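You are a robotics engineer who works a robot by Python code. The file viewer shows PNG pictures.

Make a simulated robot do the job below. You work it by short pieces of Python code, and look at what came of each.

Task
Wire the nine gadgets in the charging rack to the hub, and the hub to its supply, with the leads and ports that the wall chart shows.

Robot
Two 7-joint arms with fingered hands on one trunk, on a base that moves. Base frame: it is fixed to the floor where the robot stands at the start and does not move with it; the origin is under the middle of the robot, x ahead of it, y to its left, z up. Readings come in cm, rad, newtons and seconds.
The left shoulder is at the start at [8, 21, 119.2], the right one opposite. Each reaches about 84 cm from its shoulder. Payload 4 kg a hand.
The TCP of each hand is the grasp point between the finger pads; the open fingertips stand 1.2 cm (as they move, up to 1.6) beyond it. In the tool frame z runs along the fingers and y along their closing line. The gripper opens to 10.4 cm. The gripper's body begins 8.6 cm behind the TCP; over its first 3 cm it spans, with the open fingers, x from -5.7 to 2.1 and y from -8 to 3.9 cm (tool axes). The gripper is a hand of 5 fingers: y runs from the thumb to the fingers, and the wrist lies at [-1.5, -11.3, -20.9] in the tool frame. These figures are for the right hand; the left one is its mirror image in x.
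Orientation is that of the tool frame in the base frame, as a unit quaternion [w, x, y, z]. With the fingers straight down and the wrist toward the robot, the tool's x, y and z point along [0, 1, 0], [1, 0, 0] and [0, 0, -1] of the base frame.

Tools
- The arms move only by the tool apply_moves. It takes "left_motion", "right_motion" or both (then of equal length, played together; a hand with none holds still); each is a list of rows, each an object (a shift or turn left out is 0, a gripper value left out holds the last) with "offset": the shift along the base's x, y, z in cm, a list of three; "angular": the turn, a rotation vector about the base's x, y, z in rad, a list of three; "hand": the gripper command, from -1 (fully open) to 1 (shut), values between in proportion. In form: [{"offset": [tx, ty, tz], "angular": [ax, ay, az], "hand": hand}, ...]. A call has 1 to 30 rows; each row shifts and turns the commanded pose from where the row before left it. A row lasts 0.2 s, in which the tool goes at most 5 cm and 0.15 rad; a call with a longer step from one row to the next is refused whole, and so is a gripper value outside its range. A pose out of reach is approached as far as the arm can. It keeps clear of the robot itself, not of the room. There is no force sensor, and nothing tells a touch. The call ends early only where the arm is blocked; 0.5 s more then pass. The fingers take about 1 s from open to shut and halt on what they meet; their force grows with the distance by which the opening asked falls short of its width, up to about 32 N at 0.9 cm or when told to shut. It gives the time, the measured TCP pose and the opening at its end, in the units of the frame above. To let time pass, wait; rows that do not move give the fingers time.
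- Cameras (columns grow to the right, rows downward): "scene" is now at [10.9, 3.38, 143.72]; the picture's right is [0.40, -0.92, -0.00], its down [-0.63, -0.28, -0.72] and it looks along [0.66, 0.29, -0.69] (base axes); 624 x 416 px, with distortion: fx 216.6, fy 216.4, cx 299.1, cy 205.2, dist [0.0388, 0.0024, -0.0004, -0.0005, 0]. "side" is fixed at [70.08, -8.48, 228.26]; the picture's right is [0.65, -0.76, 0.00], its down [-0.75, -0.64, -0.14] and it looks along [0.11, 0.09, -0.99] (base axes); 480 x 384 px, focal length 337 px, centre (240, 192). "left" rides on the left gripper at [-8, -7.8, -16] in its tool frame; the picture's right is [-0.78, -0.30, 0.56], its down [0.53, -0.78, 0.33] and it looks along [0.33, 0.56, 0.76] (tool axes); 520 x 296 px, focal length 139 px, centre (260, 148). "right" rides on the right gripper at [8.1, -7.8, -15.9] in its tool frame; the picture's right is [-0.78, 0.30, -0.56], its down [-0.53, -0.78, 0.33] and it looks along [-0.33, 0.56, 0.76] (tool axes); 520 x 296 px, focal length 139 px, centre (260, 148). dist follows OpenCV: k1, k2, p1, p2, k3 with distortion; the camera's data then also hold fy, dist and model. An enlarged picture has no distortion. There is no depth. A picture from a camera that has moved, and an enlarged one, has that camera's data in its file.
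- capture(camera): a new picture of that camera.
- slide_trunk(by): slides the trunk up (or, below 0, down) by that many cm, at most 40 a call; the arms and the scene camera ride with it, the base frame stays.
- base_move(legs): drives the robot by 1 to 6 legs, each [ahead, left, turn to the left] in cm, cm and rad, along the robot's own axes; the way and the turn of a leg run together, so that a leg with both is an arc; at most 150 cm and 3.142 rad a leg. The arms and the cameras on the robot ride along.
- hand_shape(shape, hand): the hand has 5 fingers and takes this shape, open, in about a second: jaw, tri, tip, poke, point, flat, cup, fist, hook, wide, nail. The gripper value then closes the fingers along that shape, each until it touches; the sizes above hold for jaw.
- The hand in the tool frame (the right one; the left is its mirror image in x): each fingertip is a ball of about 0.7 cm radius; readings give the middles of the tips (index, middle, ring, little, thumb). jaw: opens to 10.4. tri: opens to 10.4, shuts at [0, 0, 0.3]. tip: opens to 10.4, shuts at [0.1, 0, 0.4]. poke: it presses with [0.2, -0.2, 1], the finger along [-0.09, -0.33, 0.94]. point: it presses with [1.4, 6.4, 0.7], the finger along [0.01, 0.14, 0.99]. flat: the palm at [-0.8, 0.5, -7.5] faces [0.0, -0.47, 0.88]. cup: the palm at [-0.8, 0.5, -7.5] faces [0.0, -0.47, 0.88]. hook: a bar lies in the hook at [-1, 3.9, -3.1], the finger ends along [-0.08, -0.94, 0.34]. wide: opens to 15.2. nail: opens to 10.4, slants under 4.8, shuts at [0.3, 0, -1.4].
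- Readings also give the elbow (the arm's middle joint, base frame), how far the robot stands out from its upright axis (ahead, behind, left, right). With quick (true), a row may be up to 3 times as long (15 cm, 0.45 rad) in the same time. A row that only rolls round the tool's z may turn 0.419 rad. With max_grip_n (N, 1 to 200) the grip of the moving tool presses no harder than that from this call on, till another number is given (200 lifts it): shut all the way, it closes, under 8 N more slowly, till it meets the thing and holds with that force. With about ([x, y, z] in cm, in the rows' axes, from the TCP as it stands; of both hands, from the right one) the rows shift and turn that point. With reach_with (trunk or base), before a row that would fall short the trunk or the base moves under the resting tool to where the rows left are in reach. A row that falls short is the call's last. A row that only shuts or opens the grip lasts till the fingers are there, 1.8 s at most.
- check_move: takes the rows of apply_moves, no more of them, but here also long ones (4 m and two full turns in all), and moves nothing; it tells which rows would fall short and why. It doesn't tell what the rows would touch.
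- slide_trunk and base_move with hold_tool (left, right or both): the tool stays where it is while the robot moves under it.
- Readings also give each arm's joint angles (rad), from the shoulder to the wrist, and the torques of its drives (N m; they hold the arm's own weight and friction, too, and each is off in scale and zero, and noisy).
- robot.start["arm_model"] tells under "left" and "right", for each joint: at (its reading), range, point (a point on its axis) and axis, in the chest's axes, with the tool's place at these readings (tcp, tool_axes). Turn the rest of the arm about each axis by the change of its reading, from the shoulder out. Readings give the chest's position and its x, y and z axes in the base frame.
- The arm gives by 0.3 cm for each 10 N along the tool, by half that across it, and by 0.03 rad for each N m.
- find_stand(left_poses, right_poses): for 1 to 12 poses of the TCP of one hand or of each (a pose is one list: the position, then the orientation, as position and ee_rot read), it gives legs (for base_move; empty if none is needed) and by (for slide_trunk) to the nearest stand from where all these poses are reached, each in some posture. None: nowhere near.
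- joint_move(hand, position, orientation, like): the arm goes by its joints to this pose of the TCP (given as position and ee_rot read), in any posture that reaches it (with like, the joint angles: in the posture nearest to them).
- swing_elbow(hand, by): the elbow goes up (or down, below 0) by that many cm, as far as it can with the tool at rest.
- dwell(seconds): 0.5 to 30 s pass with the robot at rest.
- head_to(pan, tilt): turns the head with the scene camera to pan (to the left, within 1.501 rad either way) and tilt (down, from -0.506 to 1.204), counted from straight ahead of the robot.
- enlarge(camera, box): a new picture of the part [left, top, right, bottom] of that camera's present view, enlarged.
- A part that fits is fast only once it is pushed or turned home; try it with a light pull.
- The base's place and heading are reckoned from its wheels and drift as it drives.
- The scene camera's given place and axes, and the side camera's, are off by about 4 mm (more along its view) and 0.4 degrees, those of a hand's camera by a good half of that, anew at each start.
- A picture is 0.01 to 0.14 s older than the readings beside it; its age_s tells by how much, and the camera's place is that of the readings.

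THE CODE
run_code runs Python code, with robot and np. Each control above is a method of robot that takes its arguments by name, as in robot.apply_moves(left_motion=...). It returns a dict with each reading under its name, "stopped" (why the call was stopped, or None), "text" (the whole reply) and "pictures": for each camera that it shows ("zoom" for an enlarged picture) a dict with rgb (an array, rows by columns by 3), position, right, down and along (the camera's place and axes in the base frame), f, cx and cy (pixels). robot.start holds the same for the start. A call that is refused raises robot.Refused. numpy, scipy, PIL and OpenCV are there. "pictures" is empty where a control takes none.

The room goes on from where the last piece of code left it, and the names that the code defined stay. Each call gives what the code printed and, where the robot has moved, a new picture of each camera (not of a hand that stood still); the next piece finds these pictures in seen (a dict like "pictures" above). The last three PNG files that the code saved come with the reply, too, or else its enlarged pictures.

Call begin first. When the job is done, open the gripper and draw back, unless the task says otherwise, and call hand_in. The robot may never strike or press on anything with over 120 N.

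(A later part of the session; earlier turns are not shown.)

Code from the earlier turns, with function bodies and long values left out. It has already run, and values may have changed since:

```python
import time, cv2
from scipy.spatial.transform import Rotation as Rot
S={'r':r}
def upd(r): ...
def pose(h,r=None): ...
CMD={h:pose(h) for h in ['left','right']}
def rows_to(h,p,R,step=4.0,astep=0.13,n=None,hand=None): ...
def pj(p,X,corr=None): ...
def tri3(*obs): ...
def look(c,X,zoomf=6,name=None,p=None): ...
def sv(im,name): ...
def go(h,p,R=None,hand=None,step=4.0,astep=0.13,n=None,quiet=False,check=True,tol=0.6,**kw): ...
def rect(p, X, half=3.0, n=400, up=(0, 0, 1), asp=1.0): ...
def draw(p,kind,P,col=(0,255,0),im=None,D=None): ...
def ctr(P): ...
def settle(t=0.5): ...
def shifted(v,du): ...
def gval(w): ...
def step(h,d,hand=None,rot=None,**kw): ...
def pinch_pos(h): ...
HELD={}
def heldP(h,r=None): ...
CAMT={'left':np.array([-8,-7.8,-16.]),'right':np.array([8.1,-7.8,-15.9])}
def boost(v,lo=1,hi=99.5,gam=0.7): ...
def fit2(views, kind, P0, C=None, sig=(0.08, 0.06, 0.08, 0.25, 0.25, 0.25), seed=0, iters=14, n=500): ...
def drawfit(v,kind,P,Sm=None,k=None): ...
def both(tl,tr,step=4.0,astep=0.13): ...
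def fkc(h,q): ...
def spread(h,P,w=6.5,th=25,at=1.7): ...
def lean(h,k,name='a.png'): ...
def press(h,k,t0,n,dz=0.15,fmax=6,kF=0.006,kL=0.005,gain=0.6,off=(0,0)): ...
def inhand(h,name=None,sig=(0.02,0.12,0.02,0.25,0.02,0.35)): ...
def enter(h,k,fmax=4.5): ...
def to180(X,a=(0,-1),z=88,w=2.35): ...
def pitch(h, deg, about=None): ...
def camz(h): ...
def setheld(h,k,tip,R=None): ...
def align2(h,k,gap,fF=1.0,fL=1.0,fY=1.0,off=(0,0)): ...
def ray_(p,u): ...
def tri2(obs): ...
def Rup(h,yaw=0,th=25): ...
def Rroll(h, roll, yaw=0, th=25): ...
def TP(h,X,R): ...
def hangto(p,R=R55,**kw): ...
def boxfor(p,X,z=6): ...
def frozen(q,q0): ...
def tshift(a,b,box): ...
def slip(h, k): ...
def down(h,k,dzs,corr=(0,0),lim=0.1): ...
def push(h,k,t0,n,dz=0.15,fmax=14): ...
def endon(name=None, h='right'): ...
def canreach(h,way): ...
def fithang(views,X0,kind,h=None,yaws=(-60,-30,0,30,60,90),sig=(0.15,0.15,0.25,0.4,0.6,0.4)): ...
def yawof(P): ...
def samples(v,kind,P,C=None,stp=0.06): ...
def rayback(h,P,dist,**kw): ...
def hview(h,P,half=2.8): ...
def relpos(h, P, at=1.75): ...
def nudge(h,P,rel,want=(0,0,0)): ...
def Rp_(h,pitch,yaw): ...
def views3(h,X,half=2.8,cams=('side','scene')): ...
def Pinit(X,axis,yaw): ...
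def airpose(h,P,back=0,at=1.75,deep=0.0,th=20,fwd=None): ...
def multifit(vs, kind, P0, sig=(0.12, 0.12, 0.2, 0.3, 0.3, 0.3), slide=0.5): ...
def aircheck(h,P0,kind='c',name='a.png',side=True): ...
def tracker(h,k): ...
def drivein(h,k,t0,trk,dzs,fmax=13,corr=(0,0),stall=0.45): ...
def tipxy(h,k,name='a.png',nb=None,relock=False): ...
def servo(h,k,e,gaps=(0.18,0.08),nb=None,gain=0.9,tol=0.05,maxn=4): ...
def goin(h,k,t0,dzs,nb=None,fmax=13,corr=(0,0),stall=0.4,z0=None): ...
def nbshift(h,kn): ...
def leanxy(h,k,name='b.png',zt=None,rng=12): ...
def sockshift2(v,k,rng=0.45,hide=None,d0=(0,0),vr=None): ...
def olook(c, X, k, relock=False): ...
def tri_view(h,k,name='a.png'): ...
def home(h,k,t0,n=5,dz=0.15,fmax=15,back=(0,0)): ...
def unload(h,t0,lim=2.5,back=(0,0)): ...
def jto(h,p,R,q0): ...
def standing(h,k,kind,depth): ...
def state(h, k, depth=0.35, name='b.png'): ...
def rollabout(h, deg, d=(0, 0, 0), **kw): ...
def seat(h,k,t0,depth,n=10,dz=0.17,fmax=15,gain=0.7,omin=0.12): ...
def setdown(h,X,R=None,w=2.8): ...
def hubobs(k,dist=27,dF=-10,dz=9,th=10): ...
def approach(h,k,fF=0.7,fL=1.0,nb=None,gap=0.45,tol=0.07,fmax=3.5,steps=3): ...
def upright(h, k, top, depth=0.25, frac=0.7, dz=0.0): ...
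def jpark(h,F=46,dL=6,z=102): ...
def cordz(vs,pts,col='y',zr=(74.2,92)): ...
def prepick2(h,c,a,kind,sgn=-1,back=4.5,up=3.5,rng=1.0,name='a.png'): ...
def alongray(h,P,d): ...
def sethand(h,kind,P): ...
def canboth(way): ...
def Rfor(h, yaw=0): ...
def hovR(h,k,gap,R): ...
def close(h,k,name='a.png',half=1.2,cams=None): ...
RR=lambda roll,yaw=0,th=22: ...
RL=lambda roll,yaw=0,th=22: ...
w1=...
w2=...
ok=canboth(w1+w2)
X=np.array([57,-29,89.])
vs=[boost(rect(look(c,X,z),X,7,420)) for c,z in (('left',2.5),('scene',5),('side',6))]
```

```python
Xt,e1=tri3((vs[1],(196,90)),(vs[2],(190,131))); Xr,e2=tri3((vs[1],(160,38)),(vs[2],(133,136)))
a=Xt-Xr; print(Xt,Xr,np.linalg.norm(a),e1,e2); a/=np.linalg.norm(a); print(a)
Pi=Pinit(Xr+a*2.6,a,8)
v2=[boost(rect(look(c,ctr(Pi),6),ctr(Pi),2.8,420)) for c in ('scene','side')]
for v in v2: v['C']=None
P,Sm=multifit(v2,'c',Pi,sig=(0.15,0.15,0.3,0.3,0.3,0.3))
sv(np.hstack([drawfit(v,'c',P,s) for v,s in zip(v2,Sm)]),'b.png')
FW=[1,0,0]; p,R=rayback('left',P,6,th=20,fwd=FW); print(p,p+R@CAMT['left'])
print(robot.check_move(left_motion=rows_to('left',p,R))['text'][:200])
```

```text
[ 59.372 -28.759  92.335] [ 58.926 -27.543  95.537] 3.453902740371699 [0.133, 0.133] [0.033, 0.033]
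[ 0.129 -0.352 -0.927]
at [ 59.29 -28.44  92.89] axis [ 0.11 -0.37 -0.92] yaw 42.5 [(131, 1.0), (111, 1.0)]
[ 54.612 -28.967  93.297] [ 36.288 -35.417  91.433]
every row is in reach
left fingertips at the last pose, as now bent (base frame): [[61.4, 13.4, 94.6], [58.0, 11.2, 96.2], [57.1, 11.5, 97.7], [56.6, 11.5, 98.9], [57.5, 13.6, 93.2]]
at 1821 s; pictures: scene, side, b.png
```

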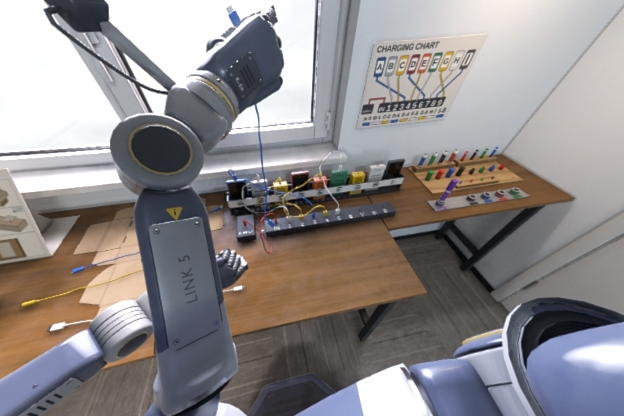

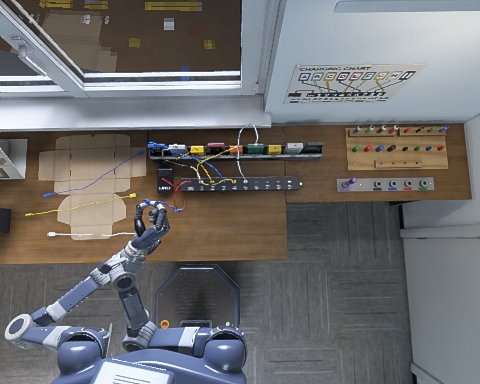

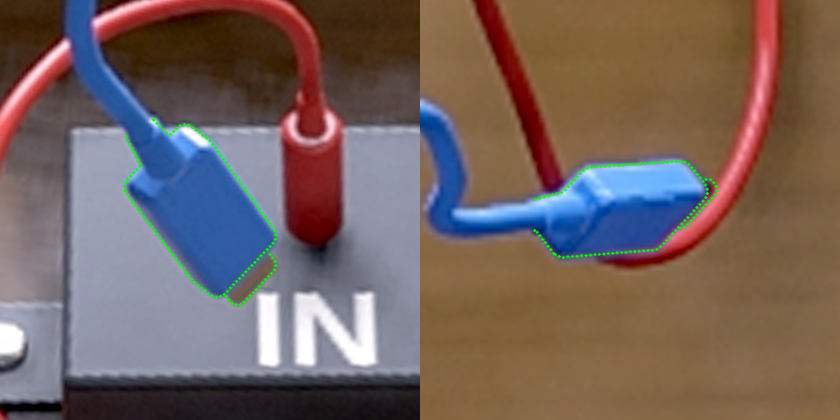

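```python
FW=[0.75,0.65,0]
go('left',*rayback('left',P,6,th=20,fwd=FW),astep=0.1); upd(robot.dwell(seconds=5))
v3=views3('left',ctr(P))
P,Sm=multifit(v3,'c',P,sig=(0.15,0.15,0.3,0.4,0.4,0.4)); P,Sm=multifit(v3,'c',P)
sv(np.hstack([drawfit(v,'c',P,s) for v,s in zip(v3,Sm)]),'a.png'); print(S['r']['right_opening'])
```

```text
left p [ 54.703 -28.627  93.33 ] err [0.091 0.339 0.033] rot err deg [-0.304  0.13  -0.096] open 2.58 q [ 1.531 -0.152 -2.414  1.765 -1.22  -0.925  0.087]
at [ 59.13 -28.62  92.82] axis [ 0.08 -0.38 -0.92] yaw 53.2 [(150, 0.99), (113, 1.0), (131, 0.58)]
at [ 59.13 -28.62  92.82] axis [ 0.08 -0.38 -0.92] yaw 53.2 [(150, 1.0), (113, 1.0), (131, 0.58)]
0.49
at 1828 s; pictures: scene, left, side, a.png
```

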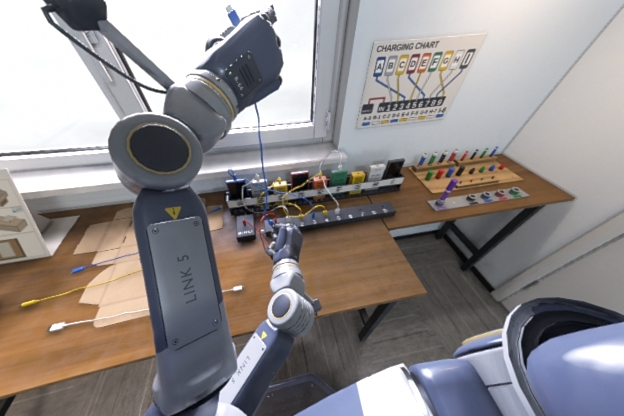

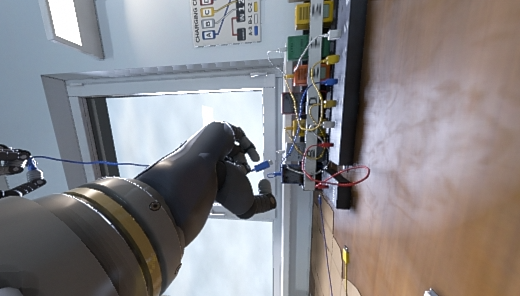

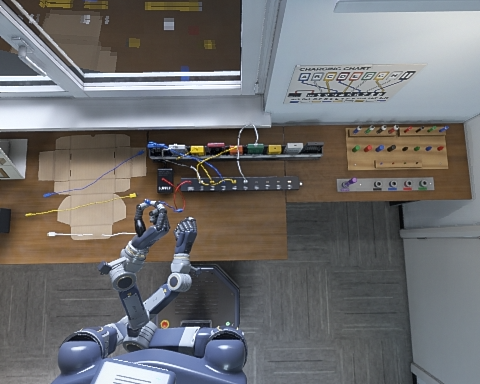

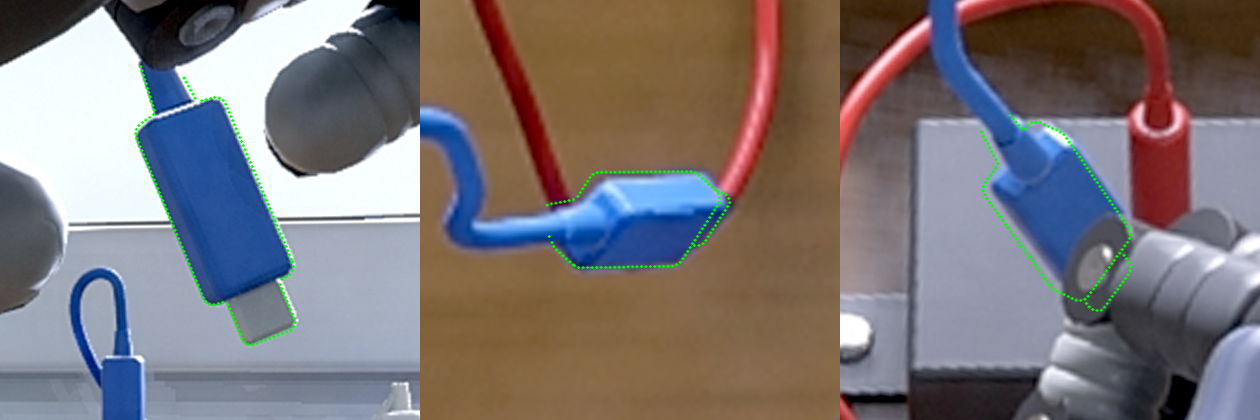

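```python
def spin(P,yaw):
    best=None
    for d in np.arange(-30,30,0.5):
        Q=(P[0],Rot.from_rotvec(P[1][:,2]*np.radians(d)).as_matrix()@P[1]); e=abs(yawof(Q)-yaw)
        if best is None or e<best[0]: best=(e,Q)
    return best[1]
P=spin(P,46)
go('left',*rayback('left',P,2.0,th=20,fwd=FW),step=1.2)
go('left',*airpose('left',P,th=20,fwd=FW,back=0.1),step=0.8); upd(robot.dwell(seconds=3))
P2,rel=aircheck('left',P,'c'); print(P2[1][:,2],yawof(P2),relpos('left',P))
```

```text
left p [ 58.473 -27.843  93.97 ] err [0.232 0.097 0.181] rot err deg [-0.234  0.01   0.049] open 2.58 q [ 1.539 -0.335 -2.215  1.71  -1.168 -0.81  -0.103]
left p [ 60.179 -27.116  94.11 ] err [0.144 0.185 0.151] rot err deg [-0.304 -0.029  0.189] open 2.58 q [ 1.627 -0.351 -2.246  1.689 -1.124 -0.768 -0.148]
own fit [(174, 0.97)] rel [0.1  0.3  0.63]
[ 0.072 -0.385 -0.92 ] 48.242852912071335 [ 0.196 -0.086 -0.069]
at 1834 s; pictures: scene, left, side, a.png
```

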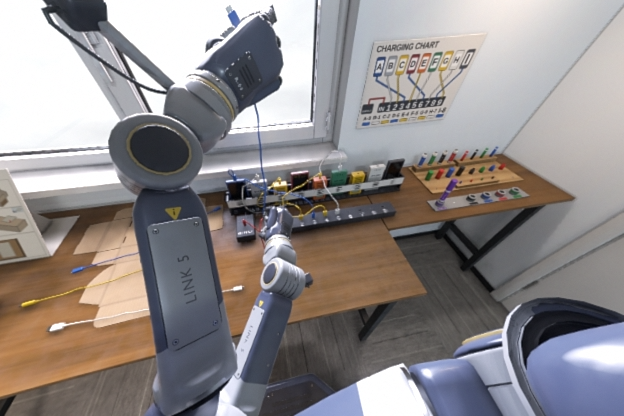

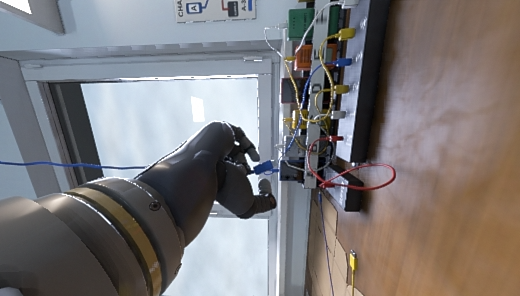

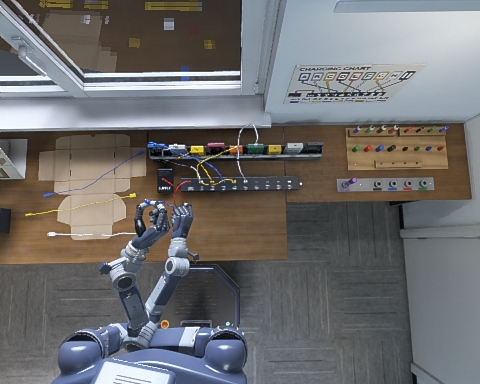

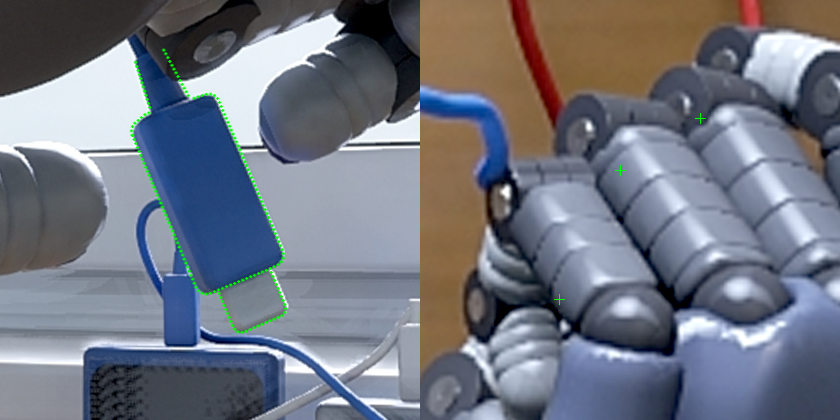

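```python
nudge('left',P2,(0.05,0.05,0.12)); upd(robot.dwell(seconds=1))
step('left',[0,0,0],hand=1.0,max_grip_n=3); settle(); print(S['r']['left_opening'])
step('left',[0,0,0],hand=1.0,max_grip_n=9); settle(); print(S['r']['left_opening'],S['r']['left_fingertips'][0],S['r']['left_fingertips'][4])
P3=(pinch_pos('left')+P2[1][:,2]*1.8,P2[1])
P2,rel=aircheck('left',P3,'c',side=False); print(P2[1][:,2],yawof(P2)); sethand('left','c',P2); print(HELD['left']['P'][1].round(2))
w1=[(([58,-18,98],RL(0,10)),([55,-32,128],RR(150,0,10))),
    (([61,-13,100],RL(0,0)),([54,-38,118],RR(25,0,19))),
    (([55,-12,100],RL(0,-10)),([55,-43,100],RR(0,5)))]
print(canboth(w1))
```

```text
0.62
0.56 [-0.3, 0.94, -1.2] [-0.16, -1.29, -1.46]
own fit [(160, 0.86)] rel [-0.07 -0.01  0.59]
[ 0.042 -0.32  -0.946] 47.14933607791419
[[ 0.06  0.36 -0.93]
 [-1.   -0.03 -0.07]
 [-0.06  0.93  0.36]]
(False, 'left hand would fall short: row 4, 5, 6, 7, 8, 9, 10 (row 4: joint 1 at its end (1 is at the shoulder); short by 0.4 cm and 0.017 rad; another posture of the arm reaches the last pose; with reach_with')
at 1839 s; pictures: scene, left, side, a.png
```

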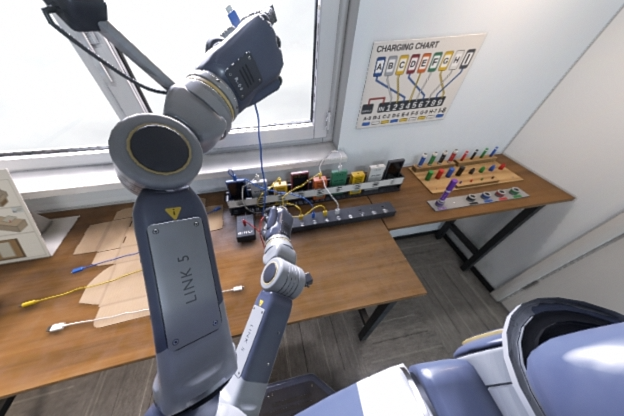

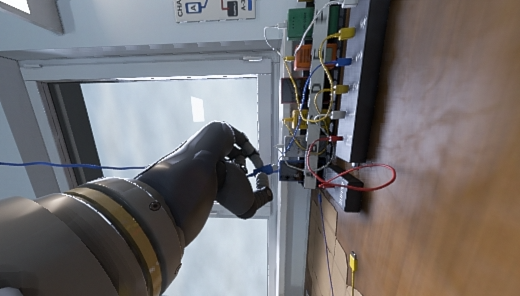

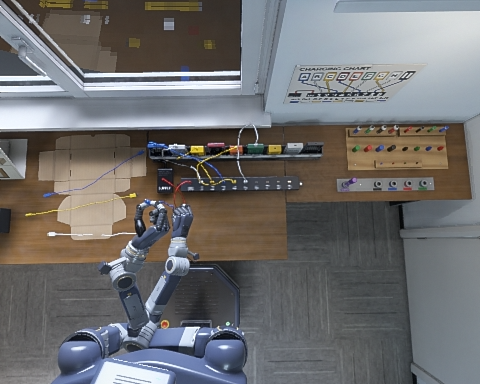

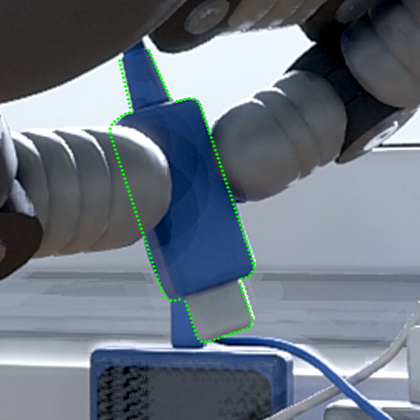

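```python
Rr0=CMD['right'][1]
opts={
'a':[(([59,-27,95],RL(0,5)),([56,-29,134],Rr0)),(([61,-16,99],RL(0,0)),([55,-32,128],RR(150,0,10)))],
'b':[(([64,-24,100],RL(0,20)),([56,-29,134],Rr0)),(([64,-16,102],RL(0,0)),([55,-32,128],RR(150,0,10)))],
'c':[(([58,-28,102],RL(0,0)),([56,-29,134],Rr0)),(([60,-16,102],RL(0,0)),([55,-32,128],RR(150,0,10)))],
'd':[(([58,-10,98],RL(15,40)),([55,-30,130],Rr0)),(([60,-12,100],RL(0,0)),([55,-32,128],RR(150,0,10)))]}
tail=[(([61,-13,100],RL(0,0)),([54,-38,118],RR(25,0,19))),(([55,-12,100],RL(0,-10)),([55,-43,100],RR(0,5)))]
for k,w in opts.items(): print(k,canboth(w+tail))
```

```text
a (False, 'left hand would fall short: row 4, 5, 6, 7, 8, 9, 10, 11, 12 (row 4: the arm would meet the other arm; short by 6.0 cm and 0.035 rad; another posture of the arm reaches the last pose; with reach_with ')
b (False, 'left hand would fall short: row 2, 3, 4, 5, 6, 7, 8, 9, 10, 11 (row 2: the arm would meet the other arm; short by 3.0 cm and 0.192 rad; another posture of the arm reaches the last pose; with reach_wit')
c (False, 'left hand would fall short: row 3, 4, 5, 6, 7, 8, 9, 10, 11, 12, 13 (row 3: the arm would meet the other arm; short by 0.9 cm and 0.105 rad; another posture of the arm reaches the last pose; with reac')
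d (True, 'every row is in reach\nleft fingertips at the last pose, as now bent (base frame): [[49.1, 26.8, 99.8], [45.2, 25.6, 102.6], [45.1, 25.9, 104.4], [45.1, 25.9, 105.7], [47.7, 28.5, 100.0]]\nright fingert')
at 1839 s; pictures: scene, side
```

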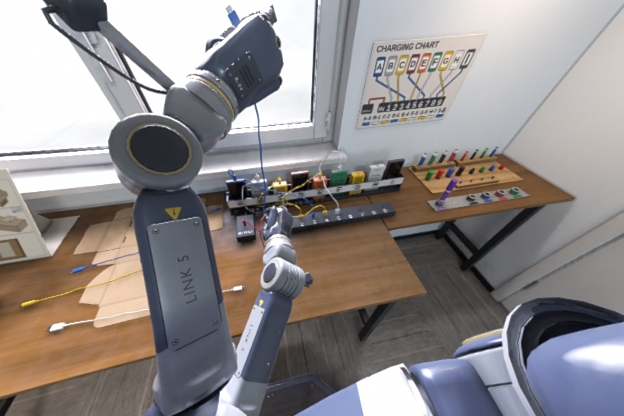

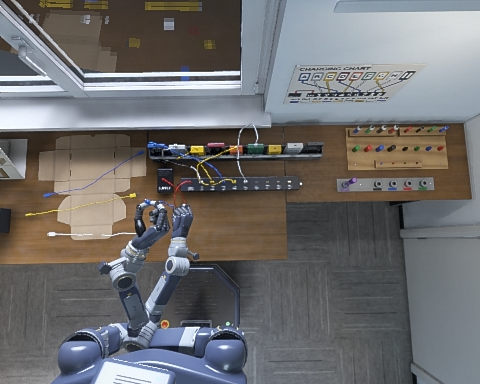

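```python
for (Xl,Rl),(Xr,Rr) in opts['d']+tail: both(TP('left',Xl,Rl),TP('right',Xr,Rr))
settle()
def grips(name='a.png'):
    ims=[]
    for h in ('left','right'):
        if h in HELD:
            inhand(h,None,sig=(0.1,0.12,0.1,0.25,0.1,0.35)); P=heldP(h); print(h,'axis',HELD[h]['P'][1][:,2].round(2),'rel',relpos(h,P).round(2),'open',S['r'][h+'_opening'])
            X=pinch_pos(h); v=hview(h,P); ims.append(np.vstack([draw(v,HELD[h]['kind'],P),boost(rect(look('side',X,6),X,2.8,420))['rgb']]))
    sv(np.hstack(ims),name)
grips()
```

```text
left p [59.171 -8.986 97.45 ] err [ 0.021  0.164 -0.222] rot err deg [-0.315 -0.065  0.074] open 0.56 q [ 1.546  0.3   -1.976  2.079 -0.567 -0.73  -0.328]
right p [ 56.44  -30.008 130.19 ] err [-0.024  0.024  0.277] rot err deg [-0.096 -0.259  0.293] open 0.53 q [-1.574  1.047  0.895  1.799 -2.281 -0.761  2.18 ]
left p [ 61.555 -11.792  99.73 ] err [0.128 0.208 0.069] rot err deg [-0.057 -0.041 -0.094] open 0.55 q [ 1.208  1.356 -1.848  1.969  0.499 -0.194 -0.539]
right p [ 56.326 -32.006 128.14 ] err [-0.141 -0.023  0.11 ] rot err deg [ 0.326  0.157 -0.121] open 0.53 q [-1.567  0.846  0.972  1.925 -2.241 -0.583  2.213]
left p [ 62.492 -12.678  99.73 ] err [0.065 0.322 0.069] rot err deg [ 0.031 -0.077 -0.035] open 0.55 q [ 1.157  1.34  -1.824  1.941  0.496 -0.22  -0.532]
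right p [ 55.447 -37.781 118.07 ] err [0.004 0.107 0.309] rot err deg [ 0.002  0.176 -0.167] open 0.53 q [-0.511  0.681  0.787  2.271 -2.372  1.656  1.55 ]
left p [ 56.335 -11.824  99.68 ] err [-0.07   0.424  0.019] rot err deg [-0.193  0.157  0.221] open 0.55 q [ 1.306  1.543 -1.993  2.044  0.525  0.082 -0.532]
right p [ 56.27  -42.675  99.79 ] err [-0.152  0.201  0.129] rot err deg [0.11  0.123 0.053] open 0.53 q [-0.449  0.225  0.86   2.073 -2.182  1.548  0.925]
inhand [(102, 1.0)] [-0.199 -0.057 -0.02 ]
left axis [-0.93 -0.07  0.35] rel [-0.11  0.19  0.62] open 0.55
inhand [(116, 1.0)] [ 0.087 -0.093 -0.089]
right axis [ 0.91 -0.07  0.4 ] rel [0.12 0.28 0.33] open 0.53
at 1848 s; pictures: scene, right, left, side, a.png
```

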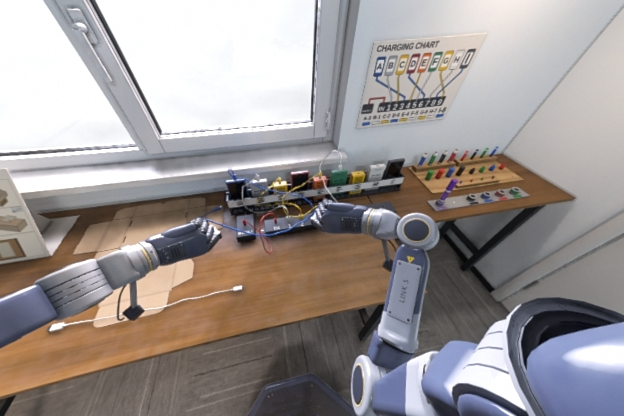

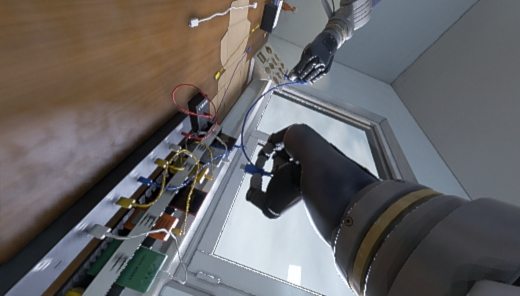

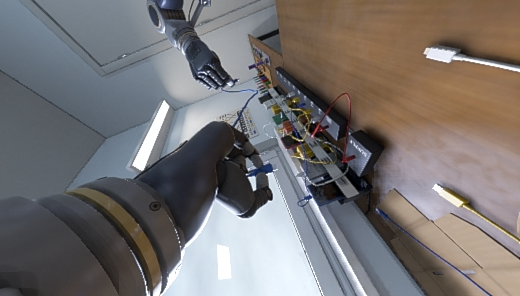

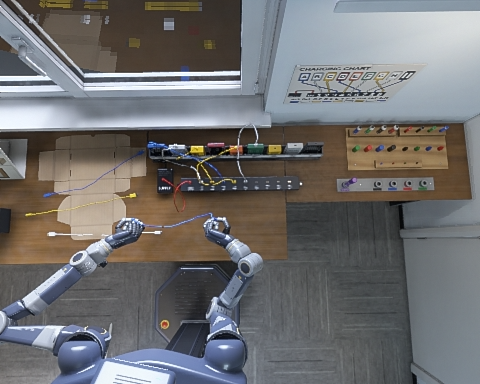

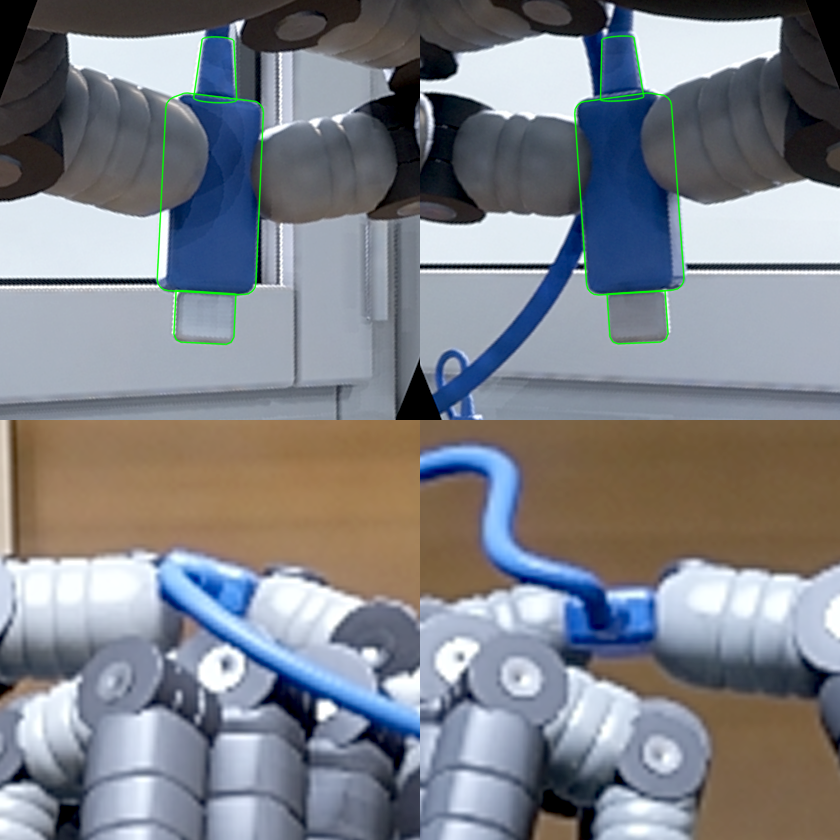

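```python
w=[(([61,-13,100],RL(0,-10)),([54,-38,118],RR(25,10,19))),
   (([61,-17,98],RL(0,-30)),([54,-33,128],RR(150,35,10))),
   (([59,-27,94],RL(0,-58)),([57,-30,137],RR(160,62,5)))]
ok=canboth(w); print(ok)
if ok[0]:
    for (Xl,Rl),(Xr,Rr) in w: both(TP('left',Xl,Rl),TP('right',Xr,Rr))
    step('left',[0,0,0],hand=gval(3.5)); HELD.pop('left')
    p,R=CMD['left']; go('left',p-R[:,2]*6+[0,1,-2],R,hand=gval(2.6))
    upd(robot.dwell(seconds=10)); print(S['r']['right_opening'])
    X=np.array([58,-29,90.]); vs=[boost(rect(look(c,X,z),X,7,420)) for c,z in (('left',2.5),('scene',5),('side',6))]; S['vs']=vs
    sv(np.hstack([v['rgb'] for v in vs]),'a.png')
```

```text
(False, 'right hand would fall short: row 9, 10 (row 9: joint 5 at its end (1 is at the shoulder); short by 2.5 cm and 0.122 rad; another posture of the arm reaches the last pose; with reach_with the robot loo')
at 1848 s; pictures: scene, side
```

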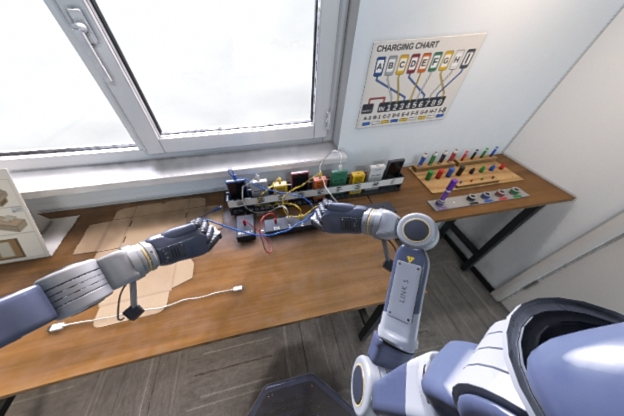

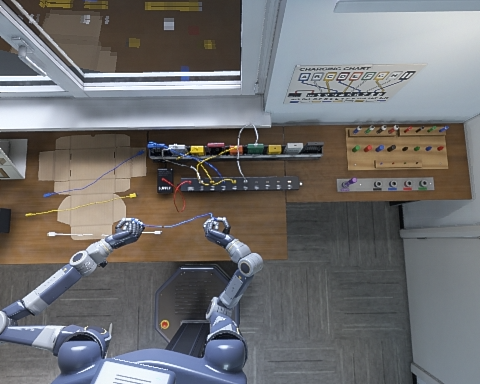

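```python
for yw in (62,50,40):
    w=[(([61,-13,100],RL(0,-10)),([54,-38,118],RR(25,0,19))),
       (([61,-17,98],RL(0,-20)),([54,-33,128],RR(150,0,10))),
       (([60,-21,96],RL(0,-30)),([57,-29,135],RR(160,0,5))),
       (([59,-27,94],RL(0,yw-120)),([57,-30,137],RR(160,yw,5)))]
    ok=canboth(w); print(yw,ok)
    if ok[0]: break
if ok[0]:
    for (Xl,Rl),(Xr,Rr) in w: both(TP('left',Xl,Rl),TP('right',Xr,Rr))
    step('left',[0,0,0],hand=gval(3.5)); HELD.pop('left')
    p,R=CMD['left']; go('left',p-R[:,2]*6+[0,1,-2],R,hand=gval(2.6))
    upd(robot.dwell(seconds=10)); print(S['r']['right_opening'])
    X=np.array([58,-29,90.]); vs=[boost(rect(look(c,X,z),X,7,420)) for c,z in (('left',2.5),('scene',5),('side',6))]; S['vs']=vs
    sv(np.hstack([v['rgb'] for v in vs]),'a.png')
```

```text
62 (True, 'every row is in reach\nleft fingertips at the last pose, as now bent (base frame): [[61.6, 18.4, 93.8], [58.0, 20.5, 96.6], [58.2, 20.8, 98.4], [58.2, 20.9, 99.7], [61.8, 20.7, 94.1]]\nright fingertips ')
left p [ 62.623 -12.816  99.53 ] err [ 0.218  0.432 -0.131] rot err deg [-0.206  0.341  0.151] open 0.47 q [ 1.108  1.571 -1.963  1.84   0.562  0.119 -0.463]
right p [ 55.436 -37.895 118.   ] err [-0.007 -0.007  0.239] rot err deg [0.119 0.251 0.204] open 0.53 q [-0.508  0.682  0.796  2.264 -2.361  1.66   1.543]
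left p [ 62.388 -17.038  97.43 ] err [ 0.047  0.45  -0.231] rot err deg [-0.181  0.19   0.089] open 0.46 q [ 0.965  1.581 -2.051  1.721  0.517  0.291 -0.442]
right p [ 55.325 -32.918 128.26 ] err [-0.141  0.064  0.23 ] rot err deg [ 0.32   0.082 -0.135] open 0.51 q [-1.62   0.841  1.012  1.976 -2.253 -0.565  2.208]
left p [ 61.268 -21.264  95.71 ] err [0.032 0.449 0.049] rot err deg [-0.46   0.357  0.202] open 0.46 q [ 0.826  1.592 -2.128  1.625  0.51   0.445 -0.447]
right p [ 58.45  -28.799 135.22 ] err [-0.013  0.233  0.307] rot err deg [0.103 0.154 0.015] open 0.51 q [-1.508  1.243  0.85   1.677 -2.349 -0.731  2.122]
left p [ 59.987 -27.858  93.6  ] err [ 0.231  0.353 -0.061] rot err deg [0.034 0.378 0.008] open 0.46 q [ 0.485  1.581 -2.243  1.199  0.316  0.993 -0.302]
right p [ 57.821 -28.562 137.21 ] err [0.106 0.161 0.297] rot err deg [-0.058 -0.019  0.016] open 0.51 q [-0.948  1.25   0.803  2.065  0.093 -1.323  0.555]
left p [ 56.825 -22.004  93.72 ] err [ 0.017  0.488 -0.188] rot err deg [-0.029  0.203  0.067] open 2.97 q [ 0.689  1.593 -2.222  1.337  0.208  1.026 -0.316]
0.51
at 1871 s; pictures: scene, right, left, side, a.png
```

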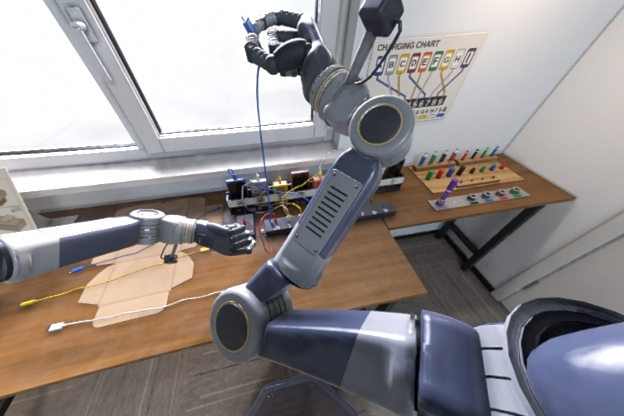

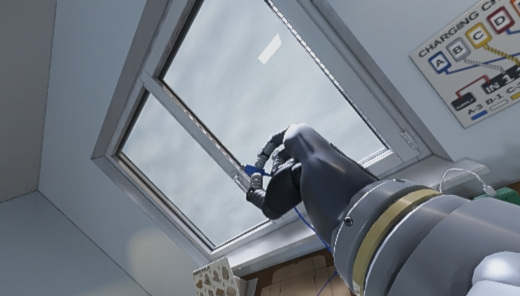

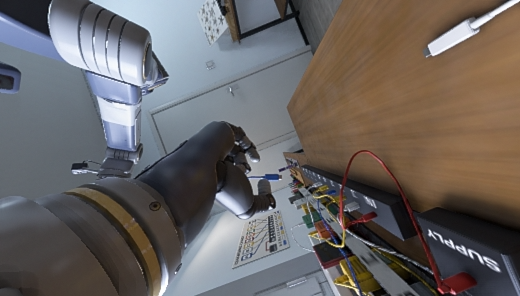

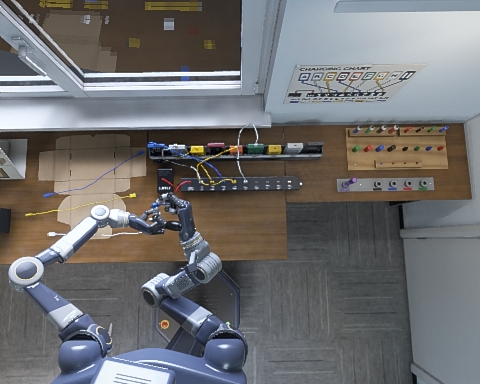

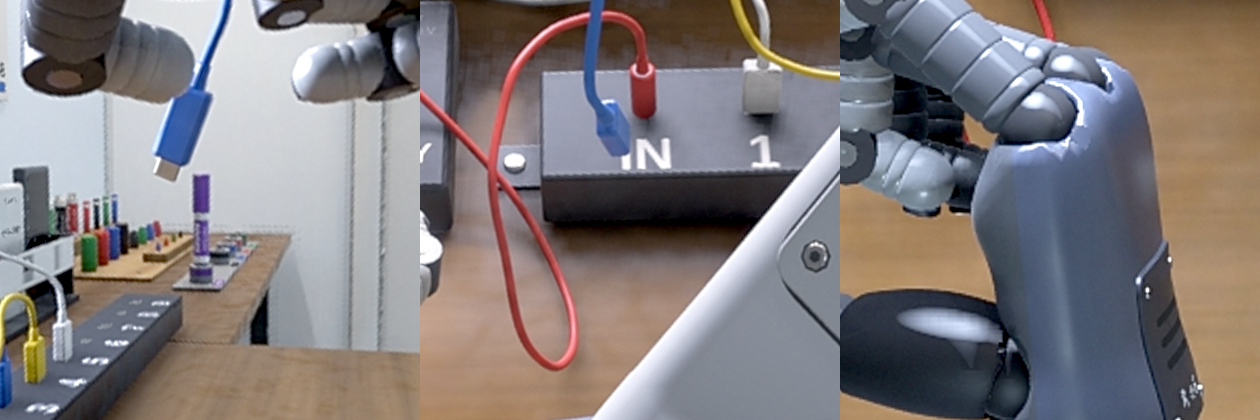

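```python
Xt,e1=tri3((vs[0],(171,163)),(vs[1],(200,150))); Xr,e2=tri3((vs[0],(197,94)),(vs[1],(186,110)))
a=Xt-Xr; print(Xt,Xr,np.linalg.norm(a),e1,e2); a/=np.linalg.norm(a); print(a)
v3=views3('left',(Xt+Xr)/2,cams=('scene',))
P,Sm=multifit(v3,'c',Pinit(Xr+a*2.6,a,-65),sig=(0.15,0.15,0.3,0.3,0.3,0.3))
sv(np.hstack([drawfit(v,'c',P,s) for v,s in zip(v3,Sm)]),'b.png')
FW=[0.4,-0.9,0]; p,R=rayback('left',P,5,th=20,fwd=FW); print(p,p+R@CAMT['left'])
print(robot.check_move(left_motion=rows_to('left',p,R))['text'][:200])
```

```text
[ 59.264 -28.724  91.565] [ 58.562 -28.331  93.998] 2.563384554634705 [0.024, 0.024] [0.337, 0.337]
[ 0.274 -0.154 -0.949]
at [ 59.47 -29.75  91.61] axis [ 0.36 -0.08 -0.93] yaw -77.1 [(175, 0.94), (86, 0.66)]
[ 60.497 -26.256  92.624] [65.407 -7.46  90.772]
every row is in reach
left fingertips at the last pose, as now bent (base frame): [[60.0, 20.1, 92.0], [58.4, 23.2, 94.4], [57.8, 23.2, 96.1], [57.2, 23.2, 97.3], [62.0, 23.4, 93.4]]
at 1871 s; pictures: scene, side, b.png
```

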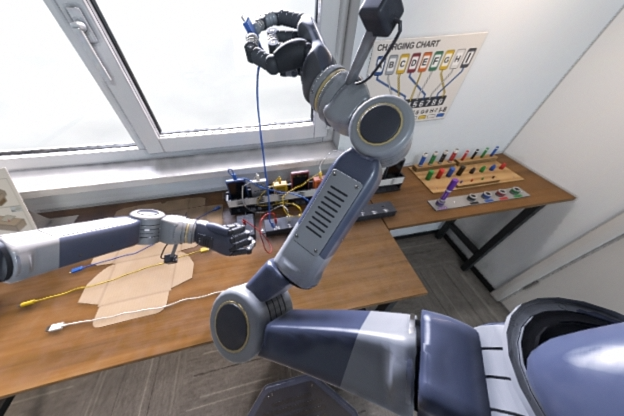

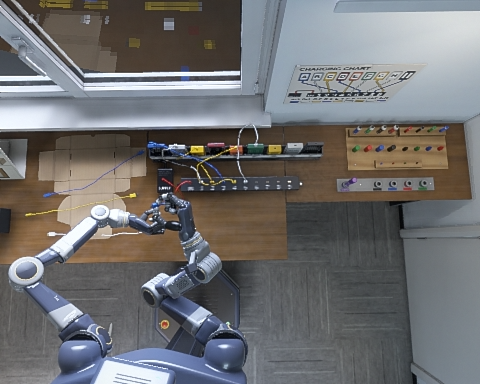

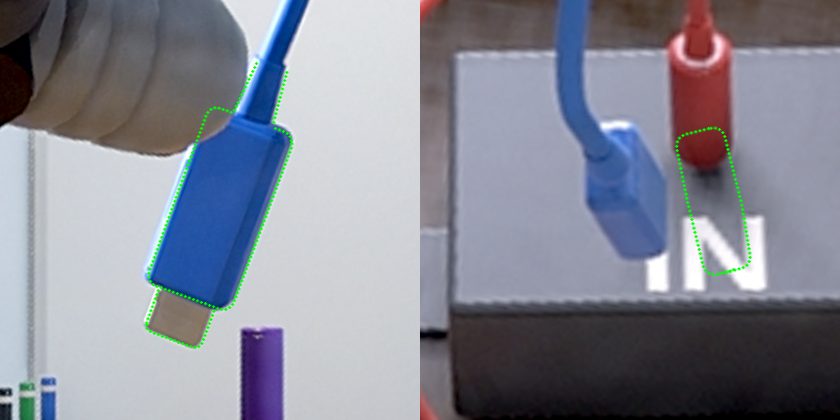

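```python
Xt,e1=tri3((v3[0],(188,296)),(v3[1],(218,222))); Xr,e2=tri3((v3[0],(252,125)),(v3[1],(190,165)))
a=Xt-Xr; print(Xt,Xr,np.linalg.norm(a),e1,e2); a/=np.linalg.norm(a); print(a)
for y0 in (-60,-80,-100):
    Pq,Smq=multifit(v3,'c',Pinit(Xt,a,y0),sig=(0.1,0.1,0.3,0.08,0.08,0.1))
    sv(np.hstack([drawfit(v,'c',Pq,s) for v,s in zip(v3,Smq)]),{-60:'a.png',-80:'b.png',-100:'c.png'}[y0]); S['f%d'%y0]=Pq
```

```text
[ 59.361 -28.674  91.719] [ 58.44  -28.299  94.005] 2.4936632734663937 [0.155, 0.155] [0.182, 0.182]
[ 0.37  -0.15  -0.917]
at [ 59.26 -28.7   91.65] axis [ 0.36 -0.08 -0.93] yaw -45.4 [(169, 0.92), (82, 0.7)]
at [ 59.32 -28.9   91.66] axis [ 0.38 -0.23 -0.89] yaw -76.4 [(166, 0.95), (88, 0.7)]
at [ 59.32 -28.9   91.66] axis [ 0.38 -0.23 -0.89] yaw -76.3 [(166, 0.95), (88, 0.7)]
at 1871 s; pictures: a.png, b.png, c.png
```

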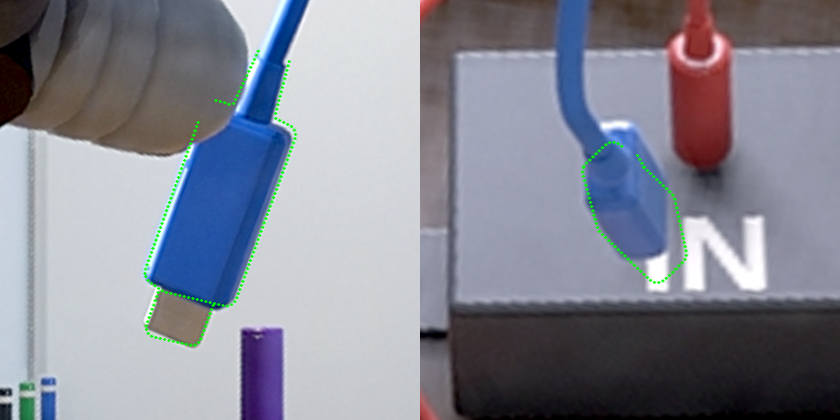

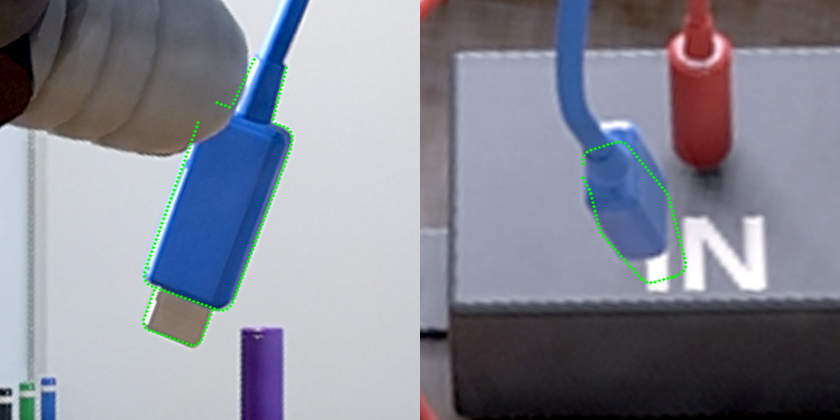

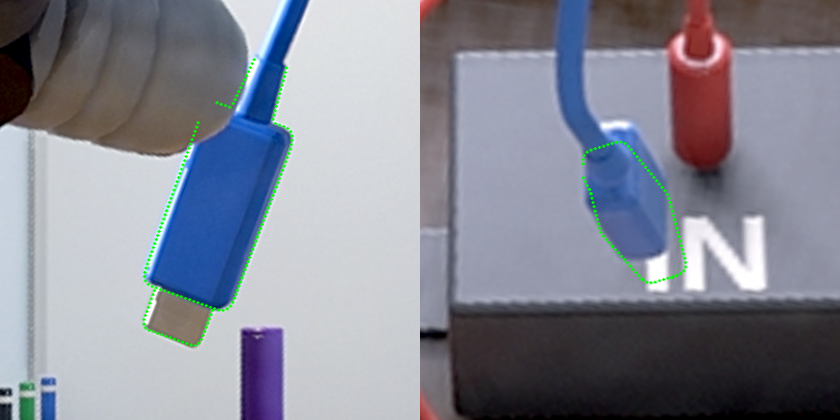

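```python
best=None
for dy in (-22,22):
  w3=[v3[0],shifted(v3[1],np.array([0.,dy]))]
  for y0 in (-80,-105):
    Pq,q,Smq=fit2(w3,'c',Pinit([59.25,-28.65,91.65],[0.37,-0.13,-0.92],y0),None,sig=(0.1,0.1,0.3,0.1,0.1,0.1))
    sc=sum(x[1] for x in q); print(dy,y0,Pq[0].round(2),Pq[1][:,2].round(2),round(yawof(Pq),1),q)
    if best is None or sc>best[0]: best=(sc,Pq,Smq,w3,dy)
_,P,Sm,w3,DY=best
sv(np.hstack([drawfit(v,'c',P,s) for v,s in zip(w3,Sm)]),'a.png')
```

```text
-22 -80 [ 59.29 -28.72  91.65] [ 0.38 -0.19 -0.91] 89.6 [(165, 0.96), (84, 0.96)]
-22 -105 [ 59.29 -28.72  91.65] [ 0.38 -0.19 -0.91] 89.2 [(165, 0.96), (84, 0.96)]
22 -80 [ 59.29 -28.76  91.66] [ 0.37 -0.19 -0.91] -87.4 [(165, 0.96), (86, 0.51)]
22 -105 [ 59.29 -28.77  91.66] [ 0.37 -0.19 -0.91] -88.5 [(165, 0.96), (83, 0.49)]
at 1871 s; pictures: a.png
```

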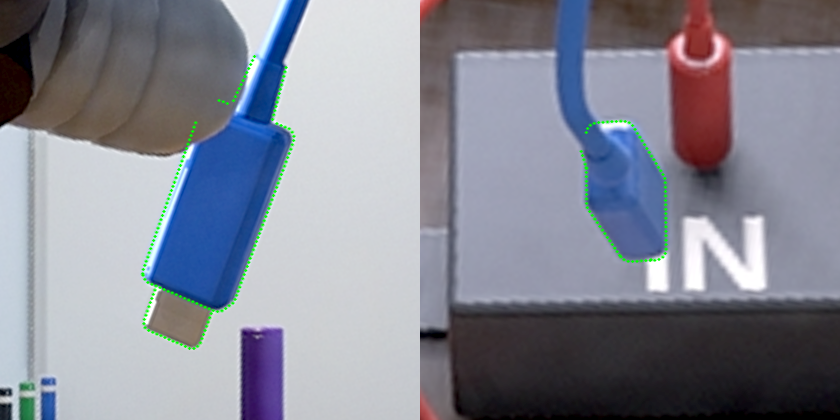

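```python
FW=[0,-1,0]; p,R=rayback('left',P,5,th=19,fwd=FW); print(p,p+R@CAMT['left'])
go('left',p,R,astep=0.1); go('left',*rayback('left',P,3,th=19,fwd=FW),step=1.2); upd(robot.dwell(seconds=4))
v3=views3('left',ctr(P),cams=('scene',)); w3=[v3[0],shifted(v3[1],np.array([0.,-22]))]
P,Sm=multifit(w3,'c',P,sig=(0.08,0.08,0.15,0.25,0.25,0.2))
sv(np.hstack([drawfit(v,'c',P,s) for v,s in zip(w3,Sm)]),'a.png')
```

```text
[ 61.089 -25.576  92.617] [70.539 -8.639 90.454]
left p [ 61.186 -25.178  92.49 ] err [ 0.096  0.397 -0.127] rot err deg [-0.021  0.471 -0.075] open 2.59 q [ 0.201  1.365 -2.15   0.417 -0.023  1.772 -0.771]
left p [ 60.108 -26.843  92.89 ] err [0.053 0.428 0.036] rot err deg [0.06  0.431 0.047] open 2.59 q [ 0.23   1.396 -2.142  0.548 -0.024  1.677 -0.752]
at [ 59.08 -28.94  91.64] axis [ 0.32 -0.21 -0.92] yaw -86.9 [(172, 1.0), (90, 0.78)]
at 1878 s; pictures: scene, left, side, a.png
```

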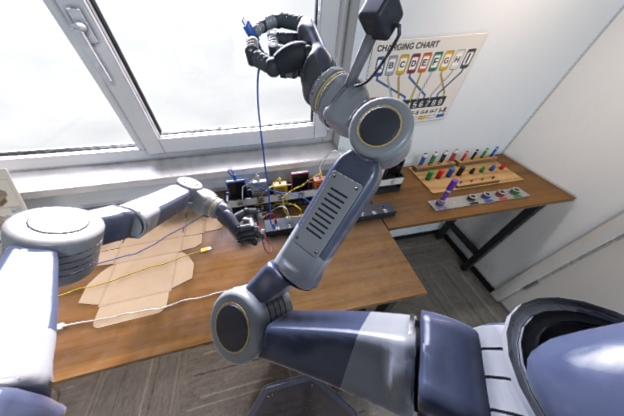

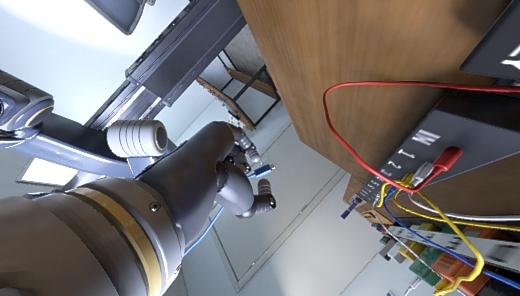

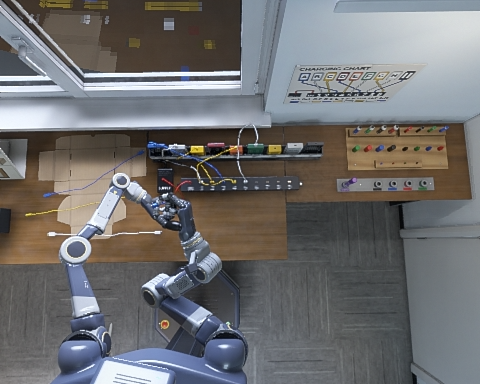

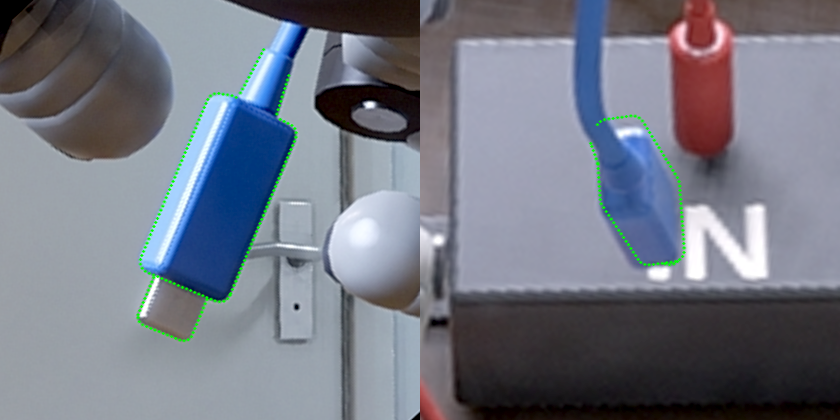

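```python
def goc(h,p,R,**kw):
    e=pose(h)[0]-CMD[h][0]; return go(h,np.array(p)-e,R,tol=1.0,**kw)
def aircheck2(h,P0,kind='c',cam='scene',name='a.png'):
    v=hview(h,P0); v['C']=None
    P,q,Sm=fit2([v],kind,P0,None,sig=(0.04,0.04,0.08,0.4,0.5,0.4)); rel=relpos(h,P); print('own fit',q,'rel',rel.round(2))
    X=pinch_pos(h); ims=[drawfit(v,kind,P,Sm[0])]
    w=boost(rect(look(cam,X,6),X,2.8,420)); im=w['rgb'].copy(); p,R=pose(h); f=np.array(S['r'][h+'_fingertips'])
    for Z in (p+R@f[0],p+R@f[4],P[0]-P[1][:,2]*1.75):
        u=pj(w,Z); cv2.drawMarker(im,(int(u[0]),int(u[1])),(0,255,0),cv2.MARKER_CROSS,10,1)
    ims.append(im); sv(np.hstack(ims),name); return P,rel
goc('left',*rayback('left',P,1.5,th=19,fwd=FW),step=0.8)
goc('left',*airpose('left',P,th=19,fwd=FW,back=0.0),step=0.8); upd(robot.dwell(seconds=3))
P2,rel=aircheck2('left',P,'c'); print(P2[1][:,2],yawof(P2),relpos('left',P))
```

```text
left p [ 59.15  -28.772  93.12 ] err [0.06  0.358 0.14 ] rot err deg [-0.022  0.098  0.107] open 2.59 q [ 0.25   1.375 -2.112  0.627  0.01   1.611 -0.712]
left p [ 58.432 -29.91   93.21 ] err [0.04  0.429 0.057] rot err deg [0.191 0.022 0.137] open 2.59 q [ 0.253  1.386 -2.105  0.682  0.009  1.562 -0.705]
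own fit [(159, 1.0)] rel [-0.1  -0.01  0.36]
[ 0.337 -0.212 -0.917] -85.84789151288196 [-0.041 -0.084  0.101]
at 1883 s; pictures: scene, left, side, a.png
```

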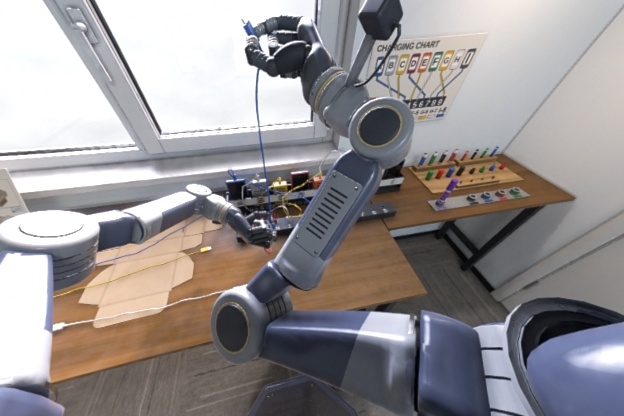

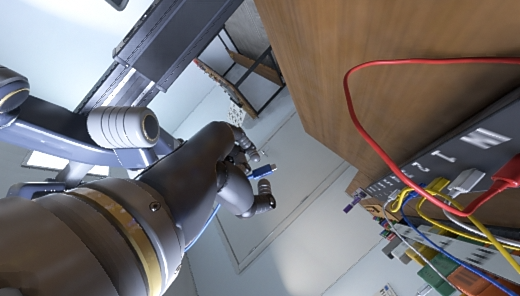

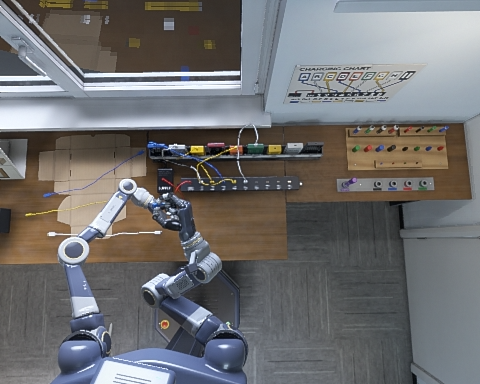

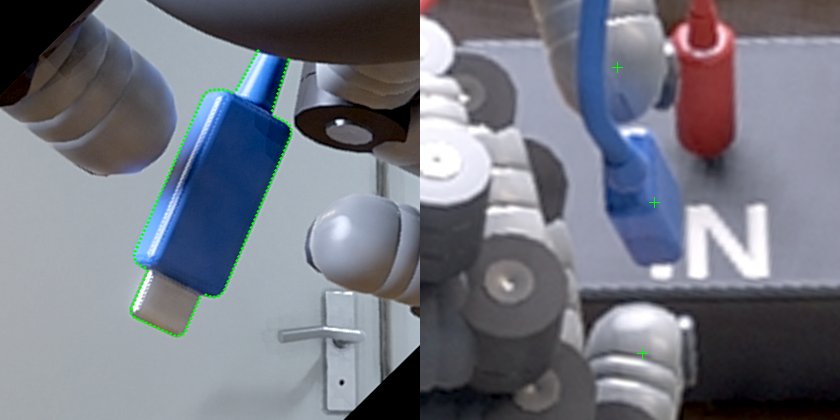

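```python
nudge('left',P2,(-0.1,-0.15,0.22)); upd(robot.dwell(seconds=1))
step('left',[0,0,0],hand=1.0,max_grip_n=3); settle(); print(S['r']['left_opening'])
step('left',[0,0,0],hand=1.0,max_grip_n=9); settle(); print(S['r']['left_opening'],S['r']['left_fingertips'][0],S['r']['left_fingertips'][4])
P3=(pinch_pos('left')+P2[1][:,2]*1.8,P2[1])
P2,rel=aircheck2('left',P3,'c'); print(P2[1][:,2],yawof(P2)); sethand('left','c',P2); print(HELD['left']['P'][1].round(2))
w=[(([60,-21,96],RL(0,-30)),([57,-29,135],RR(160,0,5))),
   (([61,-15,98],RL(0,-20)),([54,-33,128],RR(150,0,10))),
   (([61,-13,100],RL(0,-10)),([54,-38,118],RR(25,0,19))),
   (([55,-12,100],RL(0,-10)),([55,-43,100],RR(0,5)))]
print(canboth(w))
```

```text
0.72
0.54 [-0.6, 0.89, -1.34] [-0.27, -1.38, -1.54]
own fit [(159, 0.89)] rel [-0.33  0.33  0.45]
[ 0.413 -0.226 -0.882] -83.03069886394078
[[ 0.08  0.35 -0.93]
 [-0.99 -0.04 -0.1 ]
 [-0.07  0.94  0.34]]
(True, 'every row is in reach\nleft fingertips at the last pose, as now bent (base frame): [[48.9, 26.8, 99.6], [45.2, 25.7, 102.6], [45.0, 25.8, 104.4], [45.1, 26.0, 105.7], [47.6, 28.6, 99.9]]\nright fingerti')
at 1888 s; pictures: scene, left, side, a.png
```

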